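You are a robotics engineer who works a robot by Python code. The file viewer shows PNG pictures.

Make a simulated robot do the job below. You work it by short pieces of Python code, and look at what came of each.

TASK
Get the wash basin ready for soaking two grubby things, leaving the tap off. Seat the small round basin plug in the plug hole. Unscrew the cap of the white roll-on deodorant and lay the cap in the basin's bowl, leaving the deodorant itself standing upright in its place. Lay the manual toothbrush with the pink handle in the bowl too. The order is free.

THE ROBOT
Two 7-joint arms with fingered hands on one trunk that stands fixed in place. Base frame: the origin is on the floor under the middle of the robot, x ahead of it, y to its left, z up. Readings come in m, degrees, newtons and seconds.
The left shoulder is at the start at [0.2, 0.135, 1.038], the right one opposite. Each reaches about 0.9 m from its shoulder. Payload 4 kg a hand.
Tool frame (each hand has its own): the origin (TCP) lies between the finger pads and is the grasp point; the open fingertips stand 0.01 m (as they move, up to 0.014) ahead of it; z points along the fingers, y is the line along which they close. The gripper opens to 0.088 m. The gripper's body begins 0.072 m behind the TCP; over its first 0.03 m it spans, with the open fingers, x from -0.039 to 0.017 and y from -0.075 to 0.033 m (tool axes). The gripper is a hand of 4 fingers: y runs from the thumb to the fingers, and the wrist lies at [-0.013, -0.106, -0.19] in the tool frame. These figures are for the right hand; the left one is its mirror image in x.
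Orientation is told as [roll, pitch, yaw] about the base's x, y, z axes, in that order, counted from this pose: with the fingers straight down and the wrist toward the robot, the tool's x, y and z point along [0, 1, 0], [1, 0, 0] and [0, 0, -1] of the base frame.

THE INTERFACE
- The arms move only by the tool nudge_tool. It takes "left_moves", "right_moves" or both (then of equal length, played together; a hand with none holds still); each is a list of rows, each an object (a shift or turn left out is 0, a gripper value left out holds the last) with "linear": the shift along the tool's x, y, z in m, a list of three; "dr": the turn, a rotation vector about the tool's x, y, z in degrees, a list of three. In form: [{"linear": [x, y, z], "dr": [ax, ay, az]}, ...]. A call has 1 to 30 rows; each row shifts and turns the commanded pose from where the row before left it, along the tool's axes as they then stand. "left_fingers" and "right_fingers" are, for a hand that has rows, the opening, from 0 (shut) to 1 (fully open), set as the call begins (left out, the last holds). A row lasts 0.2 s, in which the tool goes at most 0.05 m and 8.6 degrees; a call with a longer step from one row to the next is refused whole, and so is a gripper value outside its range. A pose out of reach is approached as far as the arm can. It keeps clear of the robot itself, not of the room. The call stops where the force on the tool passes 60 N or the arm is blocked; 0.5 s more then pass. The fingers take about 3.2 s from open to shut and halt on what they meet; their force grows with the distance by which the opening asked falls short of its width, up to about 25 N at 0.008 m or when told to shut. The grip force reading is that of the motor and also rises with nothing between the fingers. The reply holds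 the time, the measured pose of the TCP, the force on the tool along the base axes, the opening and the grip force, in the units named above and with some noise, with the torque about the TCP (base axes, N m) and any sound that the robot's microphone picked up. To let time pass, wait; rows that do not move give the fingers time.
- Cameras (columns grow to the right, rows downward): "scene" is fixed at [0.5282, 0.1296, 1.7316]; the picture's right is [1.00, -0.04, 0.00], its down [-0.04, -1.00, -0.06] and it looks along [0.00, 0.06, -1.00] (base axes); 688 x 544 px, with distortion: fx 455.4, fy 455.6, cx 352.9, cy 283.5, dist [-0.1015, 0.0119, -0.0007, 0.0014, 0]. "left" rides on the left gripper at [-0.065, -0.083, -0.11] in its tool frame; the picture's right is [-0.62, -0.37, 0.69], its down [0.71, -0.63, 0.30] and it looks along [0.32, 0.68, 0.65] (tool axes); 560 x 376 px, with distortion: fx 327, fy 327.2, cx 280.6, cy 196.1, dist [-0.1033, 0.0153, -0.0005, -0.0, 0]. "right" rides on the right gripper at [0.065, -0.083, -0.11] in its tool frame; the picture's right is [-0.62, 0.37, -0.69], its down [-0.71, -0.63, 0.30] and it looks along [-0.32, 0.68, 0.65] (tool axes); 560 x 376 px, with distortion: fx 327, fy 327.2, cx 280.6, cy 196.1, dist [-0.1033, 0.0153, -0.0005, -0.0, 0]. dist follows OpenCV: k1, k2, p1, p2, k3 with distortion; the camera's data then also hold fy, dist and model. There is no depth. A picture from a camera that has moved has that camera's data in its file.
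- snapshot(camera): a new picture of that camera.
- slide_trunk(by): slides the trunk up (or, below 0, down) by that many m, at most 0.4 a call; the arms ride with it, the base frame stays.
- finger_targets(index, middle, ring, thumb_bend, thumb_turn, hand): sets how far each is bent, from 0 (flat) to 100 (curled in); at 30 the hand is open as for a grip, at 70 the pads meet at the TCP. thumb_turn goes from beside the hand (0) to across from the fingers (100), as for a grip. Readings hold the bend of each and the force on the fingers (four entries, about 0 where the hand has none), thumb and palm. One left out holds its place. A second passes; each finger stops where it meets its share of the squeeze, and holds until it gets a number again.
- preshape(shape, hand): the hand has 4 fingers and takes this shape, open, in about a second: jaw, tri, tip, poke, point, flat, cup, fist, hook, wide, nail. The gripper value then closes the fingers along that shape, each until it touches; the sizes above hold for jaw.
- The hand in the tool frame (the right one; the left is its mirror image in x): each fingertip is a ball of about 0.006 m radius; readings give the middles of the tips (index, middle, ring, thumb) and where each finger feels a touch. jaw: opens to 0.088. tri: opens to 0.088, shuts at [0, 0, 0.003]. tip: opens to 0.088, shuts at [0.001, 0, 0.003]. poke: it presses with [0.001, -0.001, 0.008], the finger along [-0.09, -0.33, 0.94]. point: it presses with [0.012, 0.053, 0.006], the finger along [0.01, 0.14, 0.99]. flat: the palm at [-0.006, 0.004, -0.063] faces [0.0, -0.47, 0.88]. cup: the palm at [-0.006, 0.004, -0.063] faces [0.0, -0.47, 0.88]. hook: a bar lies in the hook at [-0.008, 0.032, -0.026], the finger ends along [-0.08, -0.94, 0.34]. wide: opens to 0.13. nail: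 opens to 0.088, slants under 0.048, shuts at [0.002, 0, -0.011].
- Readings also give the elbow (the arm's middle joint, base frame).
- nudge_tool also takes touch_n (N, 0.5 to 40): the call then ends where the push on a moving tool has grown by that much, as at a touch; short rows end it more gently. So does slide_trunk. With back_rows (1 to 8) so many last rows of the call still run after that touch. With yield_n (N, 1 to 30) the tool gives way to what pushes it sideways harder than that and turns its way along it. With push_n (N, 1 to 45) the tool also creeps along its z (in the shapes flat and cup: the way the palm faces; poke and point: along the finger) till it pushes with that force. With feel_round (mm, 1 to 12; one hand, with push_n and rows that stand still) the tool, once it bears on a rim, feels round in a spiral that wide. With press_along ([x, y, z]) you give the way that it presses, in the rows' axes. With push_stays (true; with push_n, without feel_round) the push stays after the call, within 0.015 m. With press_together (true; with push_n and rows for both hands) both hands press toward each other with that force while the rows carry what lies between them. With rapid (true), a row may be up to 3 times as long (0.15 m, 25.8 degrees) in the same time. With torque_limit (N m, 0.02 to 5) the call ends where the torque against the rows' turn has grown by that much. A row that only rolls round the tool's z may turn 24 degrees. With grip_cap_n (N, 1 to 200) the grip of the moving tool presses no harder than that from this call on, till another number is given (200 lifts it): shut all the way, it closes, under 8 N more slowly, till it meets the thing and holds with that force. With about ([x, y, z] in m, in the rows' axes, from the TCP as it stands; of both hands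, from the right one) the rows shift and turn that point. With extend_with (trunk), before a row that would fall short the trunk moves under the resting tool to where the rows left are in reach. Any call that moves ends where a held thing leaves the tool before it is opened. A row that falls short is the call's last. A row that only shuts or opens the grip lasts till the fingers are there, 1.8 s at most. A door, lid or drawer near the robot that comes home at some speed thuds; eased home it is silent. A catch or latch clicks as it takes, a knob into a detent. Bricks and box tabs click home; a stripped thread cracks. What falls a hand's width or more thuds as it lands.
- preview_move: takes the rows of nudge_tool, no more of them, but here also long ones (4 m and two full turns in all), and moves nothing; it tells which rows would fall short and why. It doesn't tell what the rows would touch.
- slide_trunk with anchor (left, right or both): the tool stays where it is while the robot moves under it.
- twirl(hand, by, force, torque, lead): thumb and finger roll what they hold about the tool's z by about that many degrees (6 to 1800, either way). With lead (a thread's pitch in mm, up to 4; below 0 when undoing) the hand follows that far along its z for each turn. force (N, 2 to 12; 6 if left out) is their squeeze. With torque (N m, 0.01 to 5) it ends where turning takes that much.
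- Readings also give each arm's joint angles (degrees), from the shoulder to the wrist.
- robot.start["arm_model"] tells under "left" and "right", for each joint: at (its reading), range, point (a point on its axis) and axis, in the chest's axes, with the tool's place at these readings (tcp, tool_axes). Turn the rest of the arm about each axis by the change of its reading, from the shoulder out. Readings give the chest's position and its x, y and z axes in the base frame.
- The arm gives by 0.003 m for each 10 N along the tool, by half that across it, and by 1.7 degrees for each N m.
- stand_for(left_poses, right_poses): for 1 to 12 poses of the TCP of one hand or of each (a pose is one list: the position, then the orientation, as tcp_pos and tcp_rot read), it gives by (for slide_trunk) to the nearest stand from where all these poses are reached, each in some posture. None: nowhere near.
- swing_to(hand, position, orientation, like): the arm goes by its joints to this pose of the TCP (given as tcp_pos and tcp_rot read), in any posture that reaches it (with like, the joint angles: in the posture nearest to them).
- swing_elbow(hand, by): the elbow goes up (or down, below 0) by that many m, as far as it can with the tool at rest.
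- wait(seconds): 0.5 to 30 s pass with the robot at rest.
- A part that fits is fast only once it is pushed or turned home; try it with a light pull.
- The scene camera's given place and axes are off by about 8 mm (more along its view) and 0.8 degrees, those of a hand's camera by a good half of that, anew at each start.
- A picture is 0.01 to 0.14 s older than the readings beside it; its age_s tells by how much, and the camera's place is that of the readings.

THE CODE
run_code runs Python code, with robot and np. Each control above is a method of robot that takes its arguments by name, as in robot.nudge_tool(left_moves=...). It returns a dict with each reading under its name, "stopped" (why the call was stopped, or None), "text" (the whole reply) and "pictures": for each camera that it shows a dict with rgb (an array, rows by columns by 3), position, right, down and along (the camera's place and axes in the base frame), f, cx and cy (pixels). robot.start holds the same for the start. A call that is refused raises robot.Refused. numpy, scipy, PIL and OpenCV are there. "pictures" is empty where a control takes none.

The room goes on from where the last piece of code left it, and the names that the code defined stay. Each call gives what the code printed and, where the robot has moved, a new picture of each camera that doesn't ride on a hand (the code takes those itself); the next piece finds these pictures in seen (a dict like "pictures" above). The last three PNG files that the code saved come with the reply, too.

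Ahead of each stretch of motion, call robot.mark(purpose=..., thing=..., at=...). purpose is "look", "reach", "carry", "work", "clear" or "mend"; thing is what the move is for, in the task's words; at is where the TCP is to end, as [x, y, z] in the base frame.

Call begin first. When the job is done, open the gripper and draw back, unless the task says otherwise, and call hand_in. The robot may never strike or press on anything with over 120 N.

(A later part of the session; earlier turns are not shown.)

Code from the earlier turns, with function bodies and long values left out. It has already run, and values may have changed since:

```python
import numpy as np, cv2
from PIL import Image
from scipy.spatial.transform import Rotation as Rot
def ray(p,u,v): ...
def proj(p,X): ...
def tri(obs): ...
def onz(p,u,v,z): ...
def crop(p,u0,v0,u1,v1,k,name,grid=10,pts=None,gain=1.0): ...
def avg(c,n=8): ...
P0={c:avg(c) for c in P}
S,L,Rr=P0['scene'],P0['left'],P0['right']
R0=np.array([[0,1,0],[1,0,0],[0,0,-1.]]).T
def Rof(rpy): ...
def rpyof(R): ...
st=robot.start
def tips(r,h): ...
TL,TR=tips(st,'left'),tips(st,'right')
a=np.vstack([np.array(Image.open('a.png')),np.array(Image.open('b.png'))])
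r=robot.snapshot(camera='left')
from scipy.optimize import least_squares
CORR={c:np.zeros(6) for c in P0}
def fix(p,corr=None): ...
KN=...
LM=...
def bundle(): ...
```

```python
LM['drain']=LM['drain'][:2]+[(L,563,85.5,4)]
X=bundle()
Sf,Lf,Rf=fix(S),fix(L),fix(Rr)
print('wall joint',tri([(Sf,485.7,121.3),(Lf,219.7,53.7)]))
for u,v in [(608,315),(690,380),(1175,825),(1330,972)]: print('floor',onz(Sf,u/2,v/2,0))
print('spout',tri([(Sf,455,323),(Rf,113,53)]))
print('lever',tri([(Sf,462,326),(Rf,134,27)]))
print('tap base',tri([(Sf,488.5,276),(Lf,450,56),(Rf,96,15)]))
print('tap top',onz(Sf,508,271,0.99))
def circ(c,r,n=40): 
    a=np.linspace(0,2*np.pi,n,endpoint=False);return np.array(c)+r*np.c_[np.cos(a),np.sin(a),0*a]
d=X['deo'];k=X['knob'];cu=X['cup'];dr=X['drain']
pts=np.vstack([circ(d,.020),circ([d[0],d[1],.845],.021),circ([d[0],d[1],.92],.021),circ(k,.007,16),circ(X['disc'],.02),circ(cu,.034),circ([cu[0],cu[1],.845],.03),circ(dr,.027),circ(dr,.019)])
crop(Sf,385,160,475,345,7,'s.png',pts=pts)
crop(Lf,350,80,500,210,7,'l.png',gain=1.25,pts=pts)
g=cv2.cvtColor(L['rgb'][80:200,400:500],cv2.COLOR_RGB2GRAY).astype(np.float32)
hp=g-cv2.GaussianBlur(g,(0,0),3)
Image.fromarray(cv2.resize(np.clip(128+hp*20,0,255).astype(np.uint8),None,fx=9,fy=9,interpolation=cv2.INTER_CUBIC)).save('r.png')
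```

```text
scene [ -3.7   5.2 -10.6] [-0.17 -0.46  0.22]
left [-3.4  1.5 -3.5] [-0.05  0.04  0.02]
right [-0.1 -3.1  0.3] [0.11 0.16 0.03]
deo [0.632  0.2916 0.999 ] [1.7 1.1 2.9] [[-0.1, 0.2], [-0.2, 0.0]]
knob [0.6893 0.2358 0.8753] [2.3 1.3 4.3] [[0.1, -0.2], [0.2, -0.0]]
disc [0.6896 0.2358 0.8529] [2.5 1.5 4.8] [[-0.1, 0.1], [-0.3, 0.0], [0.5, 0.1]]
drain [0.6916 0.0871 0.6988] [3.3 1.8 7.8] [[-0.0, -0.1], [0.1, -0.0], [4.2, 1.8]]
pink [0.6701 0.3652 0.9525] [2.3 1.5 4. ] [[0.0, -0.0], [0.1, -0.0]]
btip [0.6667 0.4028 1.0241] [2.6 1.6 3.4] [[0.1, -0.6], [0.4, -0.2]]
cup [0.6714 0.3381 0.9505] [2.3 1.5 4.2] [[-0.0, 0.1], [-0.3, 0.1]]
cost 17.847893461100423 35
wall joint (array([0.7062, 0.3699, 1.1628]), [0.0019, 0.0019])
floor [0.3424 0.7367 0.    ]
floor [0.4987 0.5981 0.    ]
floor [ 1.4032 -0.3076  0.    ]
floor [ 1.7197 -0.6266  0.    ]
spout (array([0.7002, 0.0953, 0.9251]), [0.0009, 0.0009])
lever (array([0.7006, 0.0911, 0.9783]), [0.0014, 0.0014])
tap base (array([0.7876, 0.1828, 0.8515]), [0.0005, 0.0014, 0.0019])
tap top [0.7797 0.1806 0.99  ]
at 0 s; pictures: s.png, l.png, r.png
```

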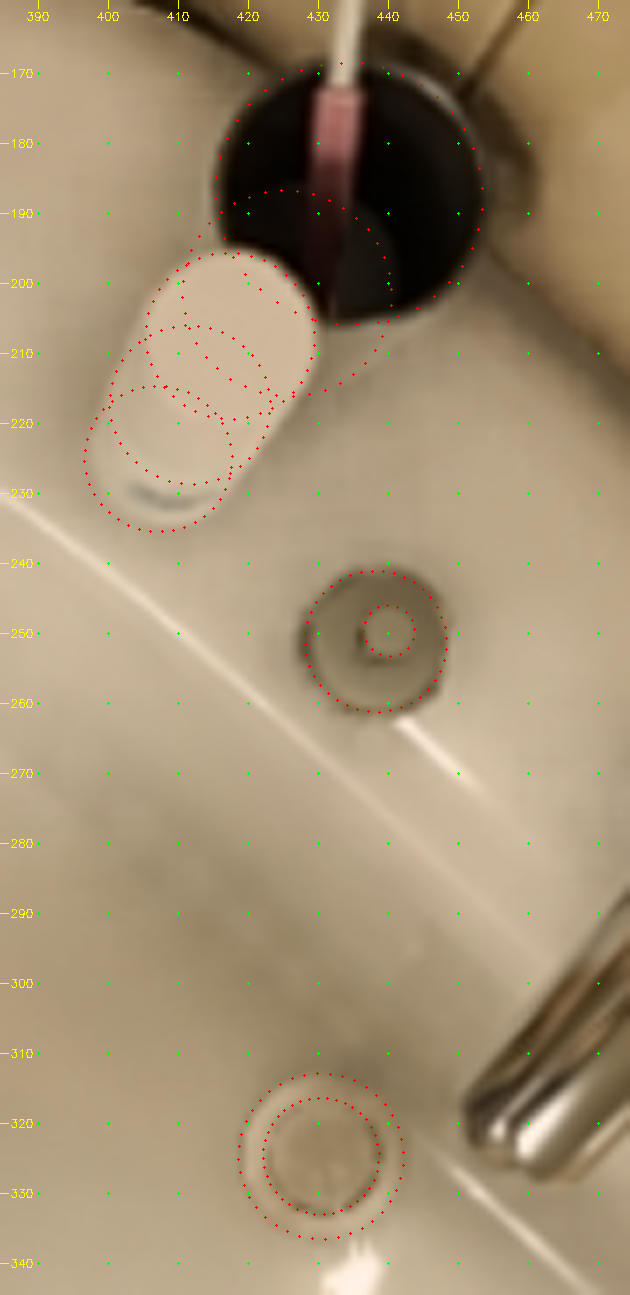

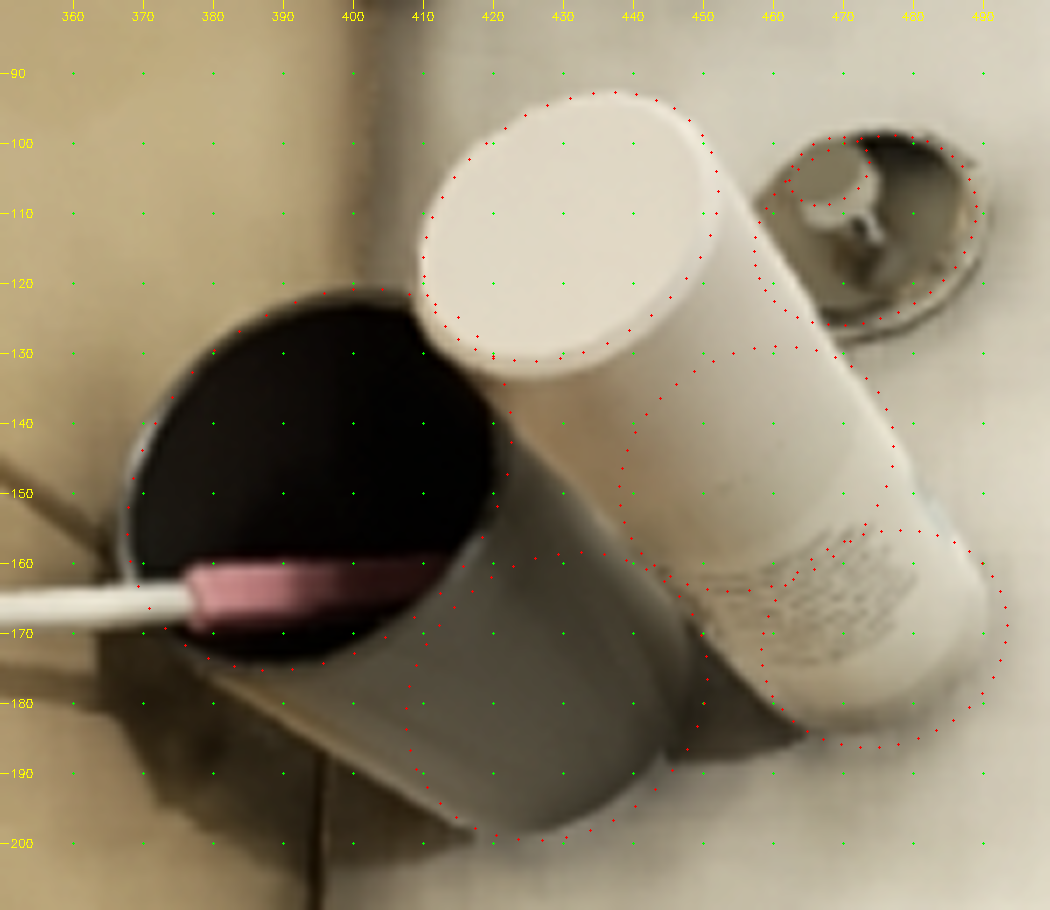

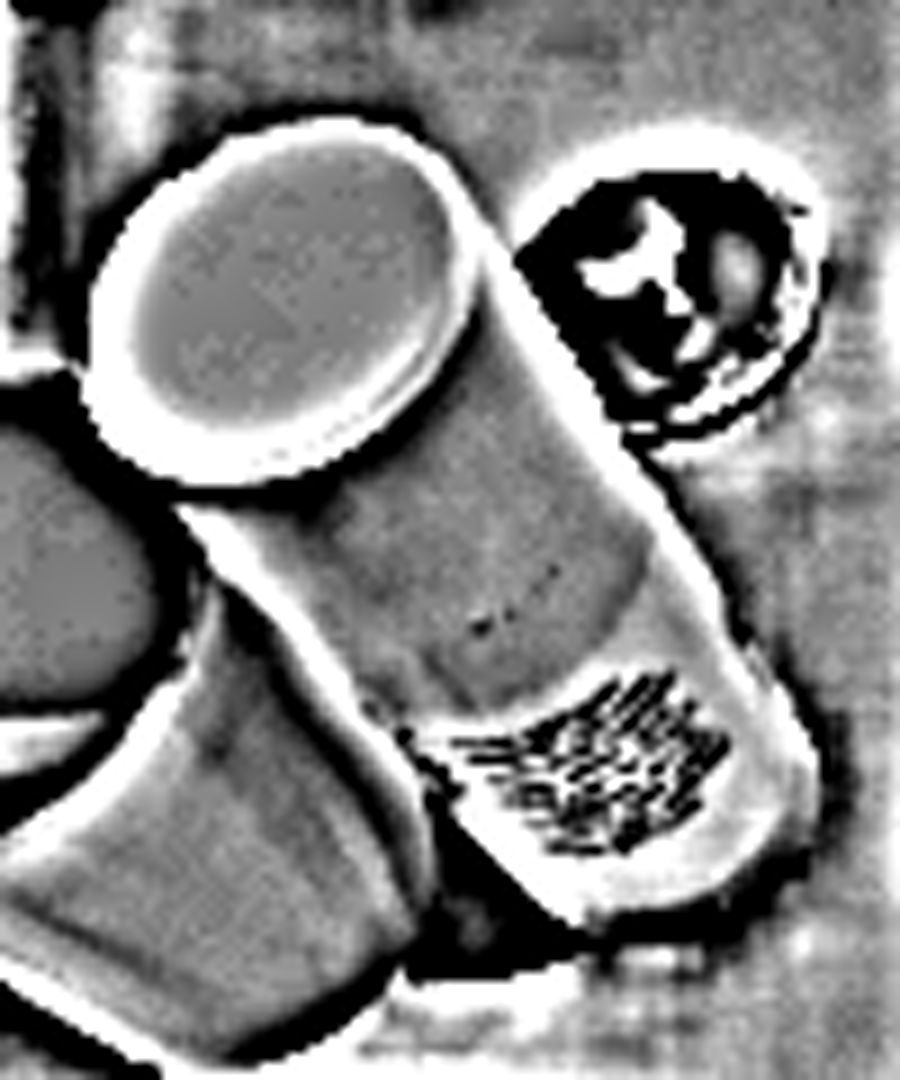

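```python
crop(Sf,470,90,688,300,5,'s.png',grid=20)
crop(Lf,0,0,280,200,4,'l.png',grid=20,gain=1.7)
pts=np.vstack([circ([d[0],d[1],z],.021,30) for z in (.955,.93,.852)])
crop(Lf,400,80,500,200,9,'r.png',gain=1.25,pts=pts)
```

```text
at 0 s; pictures: s.png, l.png, r.png
```

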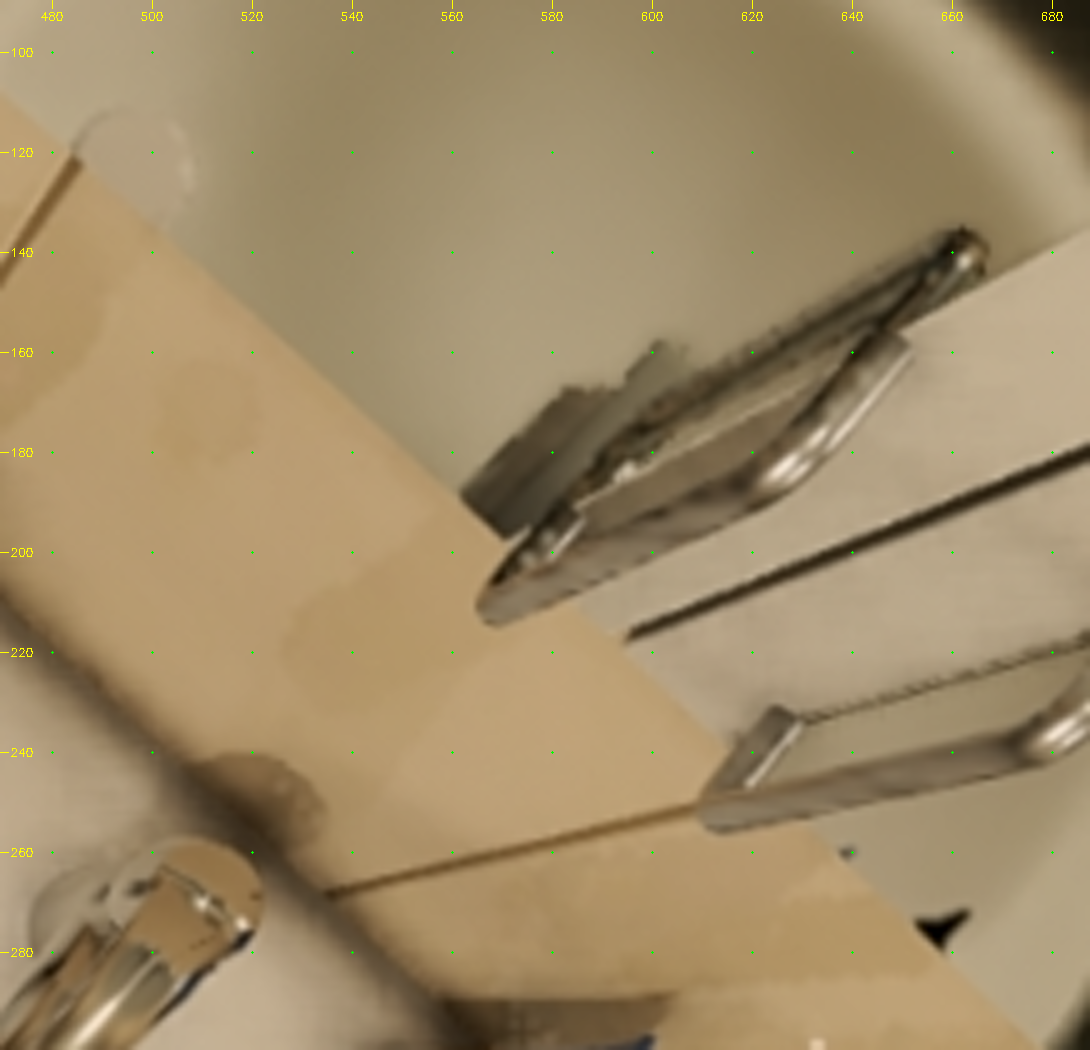

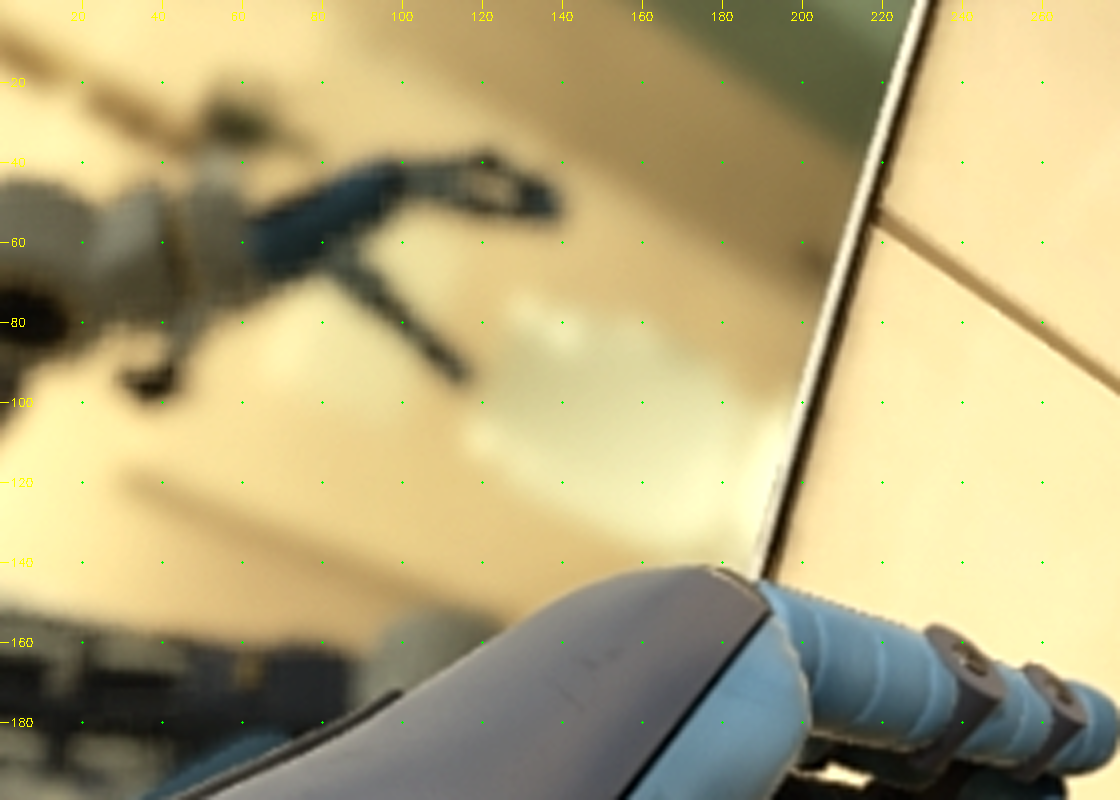

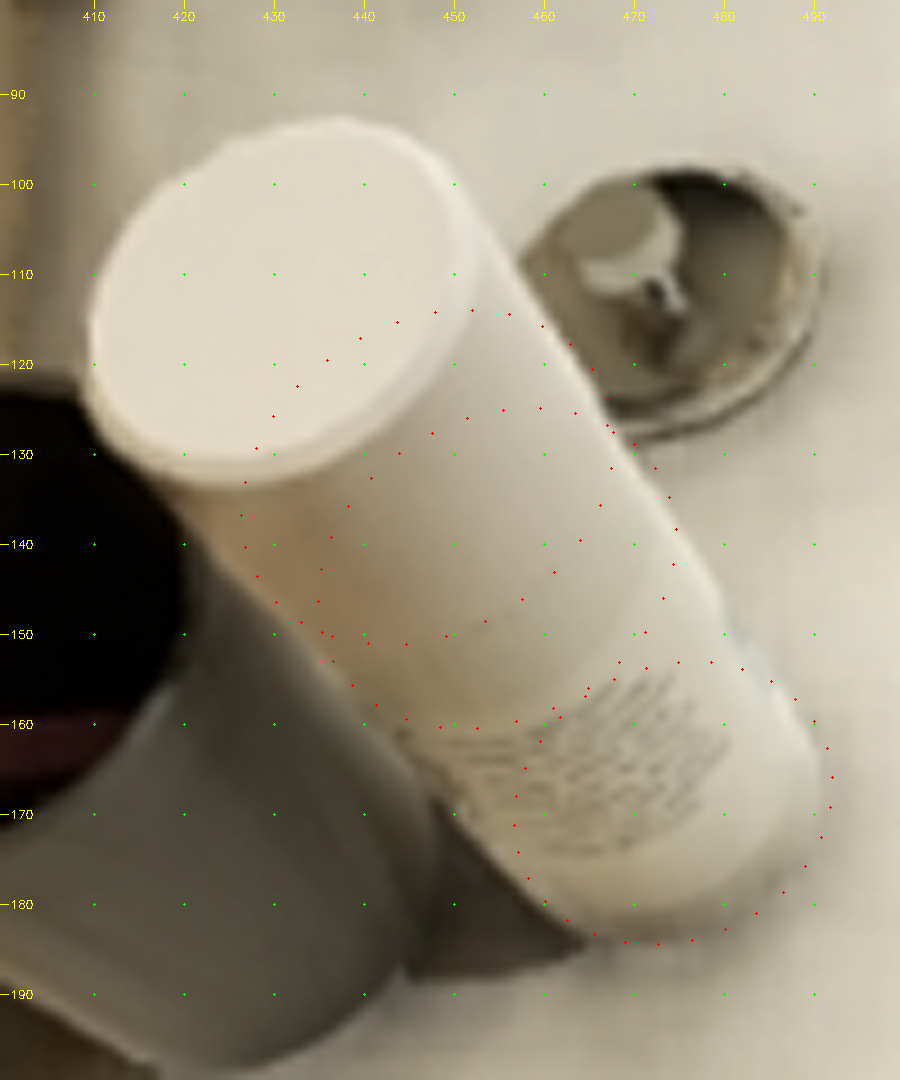

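```python
from scipy.interpolate import CubicSpline, PchipInterpolator
from scipy.spatial.transform import RotationSpline, Slerp
NV=np.array([1,1,0])/2**.5;TV=np.array([-1,1,0])/2**.5;ZV=np.array([0,0,1.])
def ntz(n,t,z): return n*NV+t*TV+z*ZV
def tontz(p): return np.array([np.dot(p,NV),np.dot(p,TV),p[2]]).round(4)
last=dict(robot.start)
def upd(r,show=None):
    last.update({k:v for k,v in r.items() if k!='pictures'})
    print('stopped:',r['stopped'],'| t',r.get('clock'))
    for h in ([show] if isinstance(show,str) else (show or [])):
        print('\n'.join(l for l in r['text'].split('\n') if l.startswith(h)))
    print('\n'.join(l for l in r['text'].split('\n') if not l.startswith(('left_','right_','chest axes','clock','trunk'))))
    return r
def pose(h): return np.array(last[h+'_tcp_pos'],float),Rof(last[h+'_tcp_rot'])
def path(p0,R0_,wps,v=0.04,w=7.5,ease=True):
    ps=[np.array(p0)]+[np.array(a,float) for a,b in wps];Rs=Rot.from_matrix([R0_]+[b for a,b in wps])
    s=[0]
    for i in range(1,len(ps)):
        s.append(s[-1]+max(np.linalg.norm(ps[i]-ps[i-1])/v,np.degrees((Rs[i]*Rs[i-1].inv()).magnitude())/w,1e-3))
    s=np.array(s)
    cs=CubicSpline(s,ps,bc_type='natural');rs=Slerp(s,Rs)
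    n=max(1,int(np.ceil(s[-1])))
    while True:
        wt=np.ones(n)
        if ease and n>=4: wt[0]=.5;wt[-1]=.35;wt[-2]=.7
        u=np.clip(np.r_[0,np.cumsum(wt)]/wt.sum()*s[-1],0,s[-1])
        Pp=cs(u);RR=rs(u)
        if np.linalg.norm(np.diff(Pp,axis=0),axis=1).max()<=min(v*1.15,.049) and np.degrees((RR[1:]*RR[:-1].inv()).magnitude()).max()<=w*1.1: break
        n+=1
    return list(zip(Pp,RR.as_matrix()))
def rows(pp):
    return [{'linear':(a[1].T@(b[0]-a[0])).tolist(),'dr':np.degrees(Rot.from_matrix(a[1].T@b[1]).as_rotvec()).tolist()} for a,b in zip(pp[:-1],pp[1:])]
def seg(a,b,r0,r1=None,n=5):
    r1=r0 if r1 is None else r1
    return [np.r_[np.array(a)*(1-u)+np.array(b)*u,r0*(1-u)+r1*u] for u in np.linspace(0,1,n)]
def handmodel(h,wd):
    y=wd/2+.006;parts={}
    f=[]
    for xt,xk,zt in [(.005,.004,.003),(-.009,-.013,.003),(-.023,-.029,0)]:
        pip=[(xt+xk)/2-.002,.02+.55*y,-.028]
        f+=seg([xt,y,zt],pip,.007,.008)+seg(pip,[xk,.02,-.062],.008,.01)
    parts['fing']=f
    parts['thumb']=seg([0,-y,.002],[0,-.022-.3*y,-.05],.007,.01)+seg([0,-.022-.3*y,-.05],[-.003,-.028,-.085],.014,.016)
    parts['palm']=sum([seg([x,.018,-.072],[x*.8-.003,-.04,-.11],.015,.018) for x in (.003,-.011,-.024)],[])
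    parts['wrist']=seg([-.013,-.06,-.128],[-.013,-.106,-.19],.036,.052,4)
    parts['cam']=[np.array([.068,-.089,-.116,.023])]+seg([.065,-.089,-.12],[.01,-.07,-.14],.012)
    out={}
    for k,v in parts.items():
        v=np.array(v)
        if h=='left': v[:,0]*=-1
        out[k]=v
    return out
def dcap(Q,a,b,r):
    a=np.array(a);b=np.array(b);u=np.clip((Q-a)@(b-a)/((b-a)@(b-a)),0,1);return np.linalg.norm(Q-a-u[:,None]*(b-a),axis=1)-r
def dcyl(Q,c,r,z0,z1):
    dr_=np.linalg.norm(Q[:,:2]-np.array(c)[:2],axis=1)-r;dz=np.maximum(z0-Q[:,2],Q[:,2]-z1)
    return np.minimum(np.maximum(dr_,dz),0)+np.hypot(np.maximum(dr_,0),np.maximum(dz,0))
inner=np.array([onz(Sf,u/2,v/2,.85)[:2] for u,v in [(700,440),(750,445),(810,485),(900,560),(1000,655),(1090,750),(1115,810),(1070,880),(990,920),(900,925),(800,895),(720,840),(650,760),(612,660),(615,560),(650,485)]],np.float32)
outer=np.array([onz(Sf,u/2,v/2,.85)[:2] for u,v in [(780,315),(860,335),(1225,700),(1215,765),(1130,865),(1030,935),(930,958),(800,925),(700,860),(620,770),(580,650),(590,520),(650,420)]],np.float32)
def dbasin(Q):
    out=[]
    for q in Q:
        di=cv2.pointPolygonTest(inner*1000,(float(q[0]*1000),float(q[1]*1000)),True)/1000
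        do=-cv2.pointPolygonTest(outer*1000,(float(q[0]*1000),float(q[1]*1000)),True)/1000
        if do>0: out.append(np.hypot(do,max(q[2]-.85,0)))
        elif di<=0: out.append(q[2]-.85)
        else:
            back=q@NV>.52 and abs(q@TV+.427)<.12
            prof=np.array([[0,.85],[.015,.83],[.045,.72],[.07,.70],[.3,.70]]) if back else np.array([[0,.85],[.02,.82],[.06,.765],[.11,.73],[.17,.715],[.3,.70]])
            out.append(min(dcap(np.array([[di,q[2]]]),a,b,0)[0] for a,b in zip(prof[:-1],prof[1:]))*(1 if q[2]>np.interp(di,*prof.T) else -1))
    return np.array(out)
DEO=np.array([.632,.2916,.999]);CUP=np.array([.6714,.3381,.9505])
ENV={'wall':lambda Q:np.where(Q[:,2]>1.14,.757,.771)-Q@NV,
'deo':lambda Q:dcyl(Q,DEO,.021,.85,DEO[2]),'cup':lambda Q:dcyl(Q,CUP,.034,.85,CUP[2]),
'tap':lambda Q:np.min([dcyl(Q,ntz(.684,-.4277,0),.026,.85,1.0),dcap(Q,ntz(.68,-.4277,.9),ntz(.565,-.4277,.92),.018),dcap(Q,ntz(.68,-.4277,.985),ntz(.565,-.4277,.98),.015)],0),
'handles':lambda Q:np.min([dcap(Q,ntz(.73,t,1.19),ntz(.73,t,1.35),.012) for t in(-.39,-.46)],0),
'brush':lambda Q:dcap(Q,X['pink'],X['btip'],.01),'basin':dbasin}
def world(h,p,R,wd): return {k:np.c_[p+v[:,:3]@R.T,v[:,3]] for k,v in handmodel(h,wd).items()}
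def clear(h,pp,wd,skip=()):
    best={}
    for i,(p,R) in enumerate(pp):
        for k,v in world(h,p,R,wd).items():
            for e,f in ENV.items():
                if e in skip: continue
                m=float((f(v[:,:3])-v[:,3]).min())
                if e not in best or m<best[e][0]: best[e]=(round(m,3),k,i)
    return best
print([tontz(np.r_[q,0])[:2].round(3).tolist() for q in inner])
Rp=Rof([0,0,45])
pre=X['knob']+Rp@np.array([.002,0,0])+[0,0,.04]
pp=path(*pose('right'),[(ntz(.56,-.335,1.0),Rof([0,0,38])),(pre,Rp)])
print(len(pp),clear('right',pp,.04));print(clear('right',[(pre-[0,0,.048],Rp)],.035))
print(robot.preview_move(right_moves=rows(pp))['text'])
print(robot.stand_for(right_poses=[list(pre)+[0,0,45],[.69,.087,.715,0,0,45]]))
```

```text
[[0.583, -0.151], [0.613, -0.191], [0.623, -0.261], [0.628, -0.376], [0.626, -0.512], [0.617, -0.642], [0.59, -0.701], [0.509, -0.713], [0.427, -0.68], [0.365, -0.617], [0.321, -0.524], [0.308, -0.431], [0.319, -0.328], [0.365, -0.234], [0.438, -0.17], [0.516, -0.145]]
13 {'wall': (0.075, 'fing', 12), 'deo': (0.039, 'palm', 12), 'cup': (0.042, 'fing', 12), 'tap': (0.045, 'palm', 12), 'handles': (0.145, 'wrist', 12), 'brush': (0.092, 'fing', 12), 'basin': (0.055, 'fing', 12)}
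{'wall': (0.076, 'fing', 0), 'deo': (0.039, 'palm', 0), 'cup': (0.041, 'palm', 0), 'tap': (0.045, 'palm', 0), 'handles': (0.169, 'wrist', 0), 'brush': (0.092, 'palm', 0), 'basin': (0.007, 'fing', 0)}
every row is in reach
right fingertips at the last pose, as now bent (base frame): [[0.719, 0.275, 0.913], [0.73, 0.265, 0.912], [0.74, 0.255, 0.915], [0.653, 0.201, 0.914]]
{'stopped': None, 'text': 'by: 0.0', 'by': 0.0, 'pictures': {}}
at 0 s; pictures: scene
```

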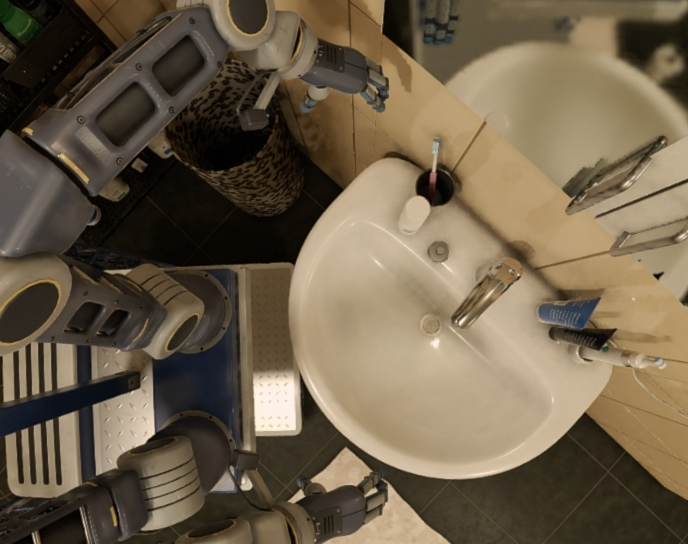

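```python
def cam(c,n=5):
    p=avg(c,n);p['cam']=c;return p
robot.mark(purpose='reach',thing='basin plug',at=[.688,.237,.869])
r=upd(robot.nudge_tool(right_moves=rows(pp),right_fingers=.42),'right')
R1=cam('right');L1=cam('left');S1=cam('scene')
T1=tips(last,'right')
Image.fromarray(cv2.resize(R1['rgb'],None,fx=2,fy=2,interpolation=cv2.INTER_CUBIC)).save('s.png')
u,v=proj(fix(R1),X['knob'])[0].astype(int)
crop(fix(R1),u-70,v-90,u+90,min(v+70,376),6,'r.png',pts=np.vstack([T1,circ(X['knob'],.007,16),circ(X['disc'],.02)]),gain=1.2)
crop(fix(L1),360,0,560,160,5,'l.png',pts=T1,gain=1.3)
```

```text
stopped: None | t 3.5
right_tcp_pos: [0.6886, 0.2357, 0.9145]
right_tcp_rot: [-0.2, 0.2, 44.8]
right_contact_force: [-0.5, 0.2, 0.2]
right_ft_torque: [0.01, -0.02, 0.01]
right_width: 0.0364
right_grip_force: 0.0
right_shape: jaw
right_bend: [53.0, 53.0, 53.0, 55.0, 100.0]
right_finger forces: [0.0, 0.0, 0.1, 0.1, 0.1, 0.0]
right_fingertips: [[0.0053, 0.0237, 0.0027], [-0.0087, 0.0239, 0.0031], [-0.0233, 0.0247, -0.0003], [0.0001, -0.0254, 0.0022]]
right_joint angles: [-24.6, 39.0, 13.8, 95.1, -8.7, 10.4, -4.2]
right_elbow: [0.4263, -0.0216, 1.2962]
right joints allow a turn about the tool's z of: [40.0, -110.0]
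right joints allow a turn about the tool's z of: [40.0, -110.0]
chest position: [0.2017, 0.0004, 1.038]
at 4 s; pictures: scene, s.png, r.png, l.png
```

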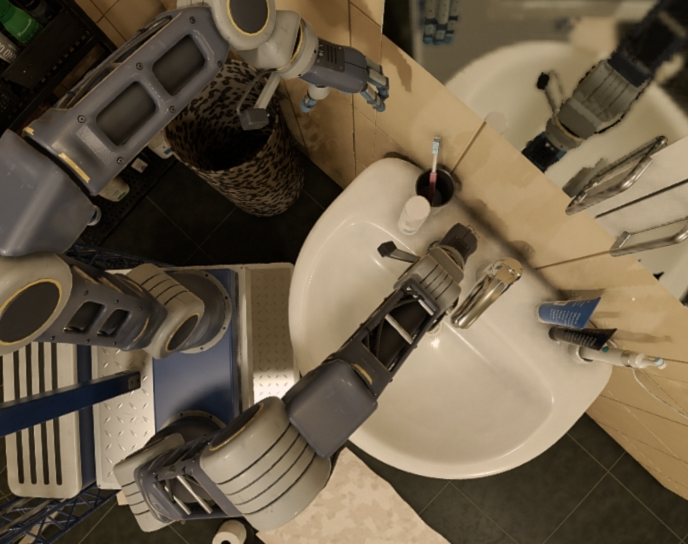

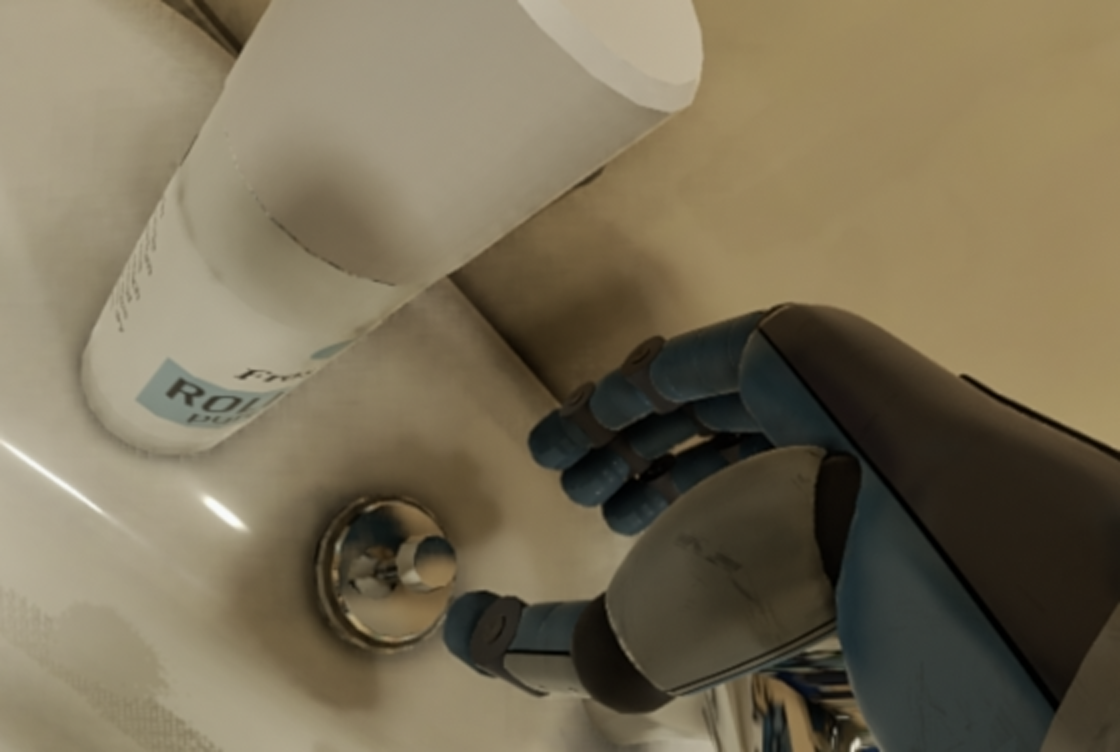

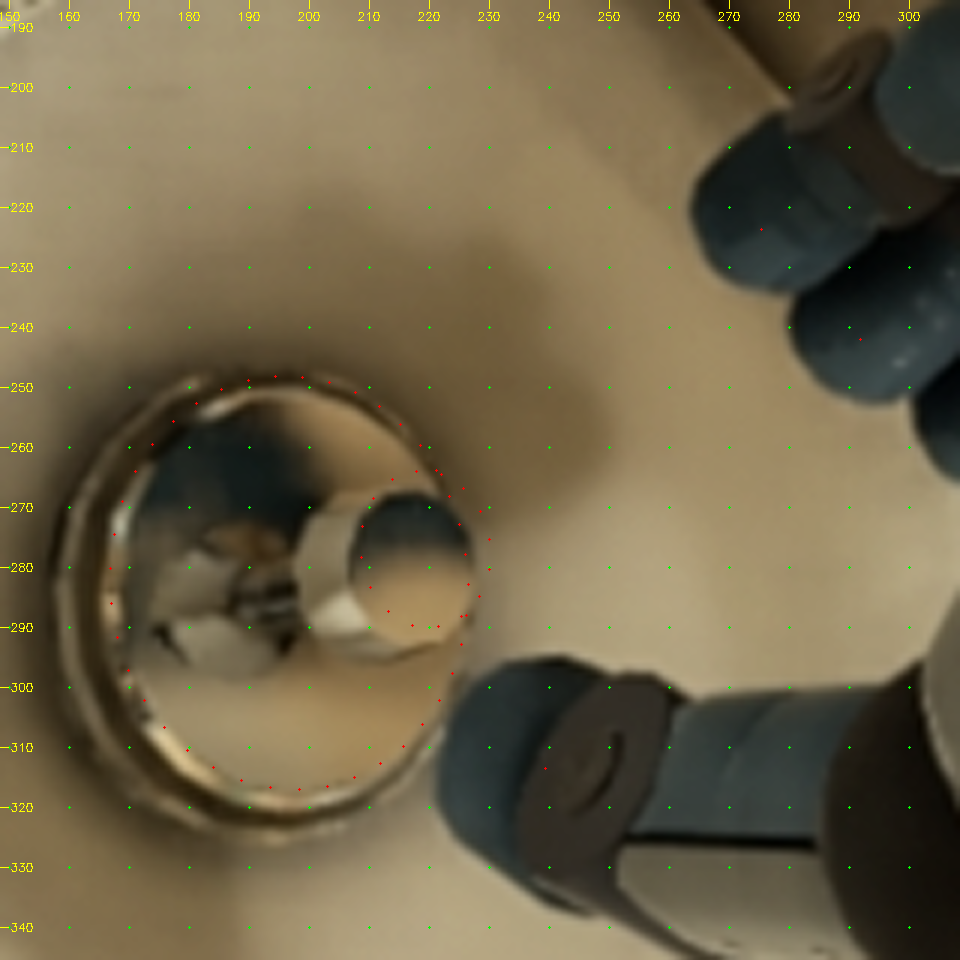

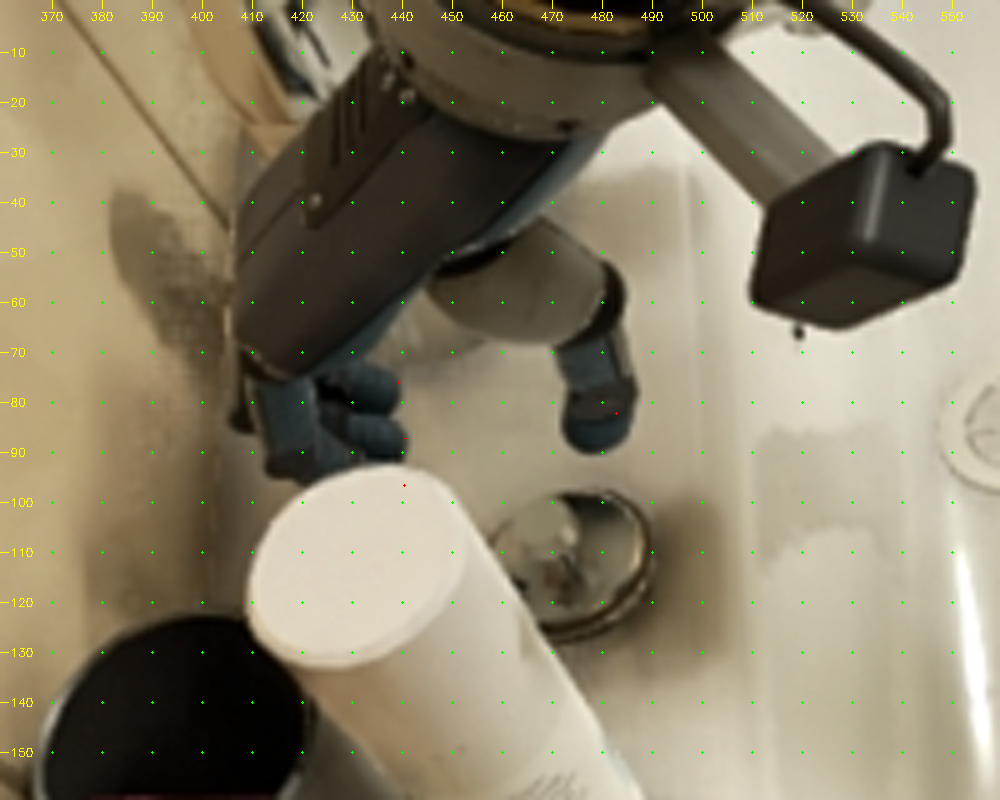

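```python
KN+=[(L1,T1[2],434.5,77.5,1),(L1,T1[1],436,87.5,1),(L1,T1[3],478.7,84,1),(R1,T1[0],276,222,1.5),(R1,T1[1],292.5,240.5,1.5),(R1,T1[3],240,314,2)]
LM['knob'].append((R1,217,280.3,.8));LM['disc'].append((R1,196.5,285,1.2))
X=bundle()
print(proj(fix(L1),[R1['position'],fix(R1)['position']]))
k=X['knob'];d=X['deo']
crop(fix(R1),140,230,260,340,8,'r.png',pts=np.vstack([circ(k,.007,16),circ(k-[0,0,.008],.007,16),circ([k[0],k[1],k[2]-.022],.02),circ([k[0],k[1],k[2]-.03],.021)]),gain=1.3)
crop(fix(R1),20,0,380,250,3,'s.png',grid=20,pts=np.vstack([circ(d,.0195)]+[circ([d[0],d[1],z],.021) for z in (.95,.845)]),gain=1.3)
```

```text
scene [ 0.4  2.8 -9.5] [-0.42 -0.91  0.25]
left [-4.3  1.6 -5.9] [0.06 0.44 0.16]
right [-0.1 -2.9 -0.1] [ 0.08  0.08 -0.01]
deo [0.6295 0.2897 1.0002] [1.5 0.7 2.3] [[-0.2, 0.4], [-0.4, 0.1]]
knob [0.6851 0.2336 0.8779] [1.7 0.5 2.5] [[-0.1, -0.0], [-0.2, 0.0], [-0.0, 0.1]]
disc [0.6855 0.2336 0.8562] [2.  0.7 3.4] [[-0.1, 0.1], [-0.8, -0.2], [0.1, 0.3], [-0.2, 0.0]]
drain [0.6858 0.0854 0.7074] [2.6 1.4 6.7] [[0.0, -0.1], [0.1, 0.0], [3.3, 0.4]]
pink [0.6671 0.3628 0.9539] [2.  1.1 3.5] [[0.0, -0.0], [0.0, -0.0]]
btip [0.6643 0.4006 1.0252] [2.4 1.3 3.2] [[0.1, -0.7], [0.4, -0.2]]
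cup [0.6684 0.3359 0.9519] [1.9 1.1 3.6] [[-0.1, 0.2], [-0.5, 0.1]]
cost 34.719766679042245 51
[[519.49964388  56.92639065]
 [516.95463793  59.25870544]]
at 4 s; pictures: r.png, s.png
```

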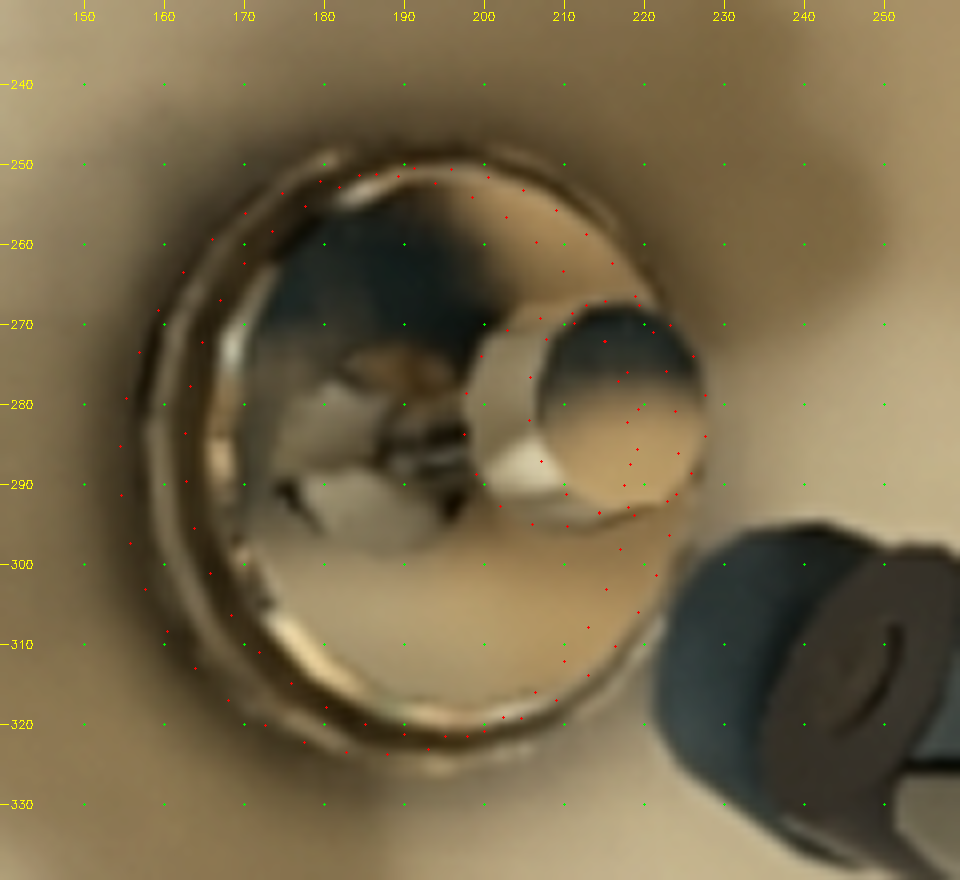

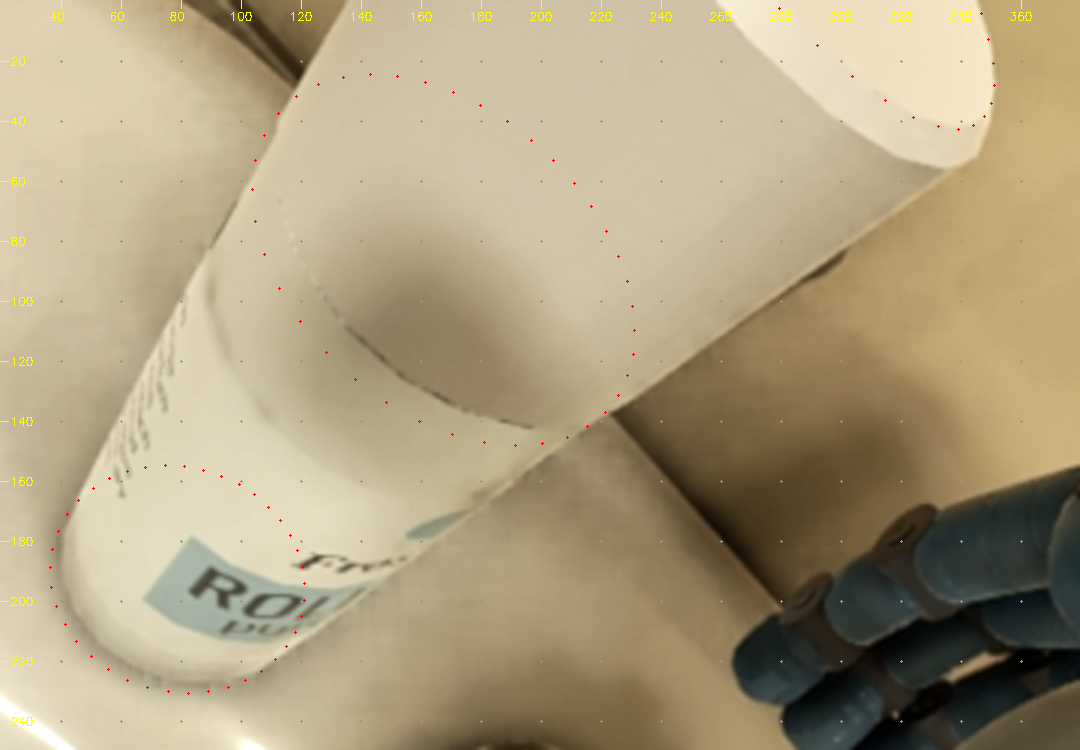

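```python
DEO[:]=X['deo'];CUP[:]=X['cup']
STILL={'linear':[0,0,0]}
g=np.array([k[0],k[1],.876])+Rp@np.array([.0015,0,0])
pp=path(*pose('right'),[(g,Rp)],v=.014)
r=upd(robot.nudge_tool(right_moves=rows(pp),right_fingers=.33))
print(last['right_tcp_pos'],g)
R2=cam('right',3)
r=upd(robot.nudge_tool(right_moves=[STILL],right_fingers=0,grip_cap_n=12),'right')
R3=cam('right',3);L3=cam('left',3)
T3=tips(last,'right')
crop(fix(R2),180,190,340,320,6,'s.png',pts=np.vstack([circ(k,.007,16)]),gain=1.5)
crop(fix(R3),180,190,340,320,6,'r.png',pts=np.vstack([T3,circ(k,.007,16)]),gain=1.5)
crop(fix(L3),420,60,520,140,10,'l.png',pts=T3,gain=1.5)
```

```text
stopped: None | t 4.6
right joints allow a turn about the tool's z of: [40.0, -110.0]
chest position: [0.2017, 0.0004, 1.038]
[0.6845, 0.2342, 0.8762] [0.68407863 0.23467516 0.876     ]
stopped: None | t 6.1
right_tcp_pos: [0.6843, 0.2347, 0.8757]
right_tcp_rot: [0.0, 0.0, 45.4]
right_contact_force: [-0.3, -0.5, 1.9]
right_mean force: [-0.16, -0.05, 0.87]
right_ft_torque: [0.03, 0.0, -0.01]
right_width: 0.0067
right_grip_force: 9.0
right_shape: jaw
right_bend: [68.0, 66.0, 71.0, 67.0, 100.0]
right_finger forces: [6.1, 6.0, 0.0, 0.0, 11.4, 0.1]
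right_fingertips: [[0.0049, 0.0096, 0.0027], [-0.0094, 0.0093, 0.0035], [-0.023, 0.0033, 0.0006], [0.0004, -0.0098, 0.0023]]
right_touch: [[0.0032, 0.0059, 0.0037], [-0.0064, 0.0073, 0.0039], -, [0.0003, -0.0059, 0.0034]]
right_joint angles: [-25.0, 42.3, 13.2, 97.4, -9.1, 4.7, -4.5]
right_elbow: [0.4413, -0.0141, 1.2803]
right joints allow a turn about the tool's z of: [40.0, -110.0]
right joints allow a turn about the tool's z of: [40.0, -110.0]
chest position: [0.2017, 0.0004, 1.038]
at 6 s; pictures: scene, s.png, r.png, l.png
```

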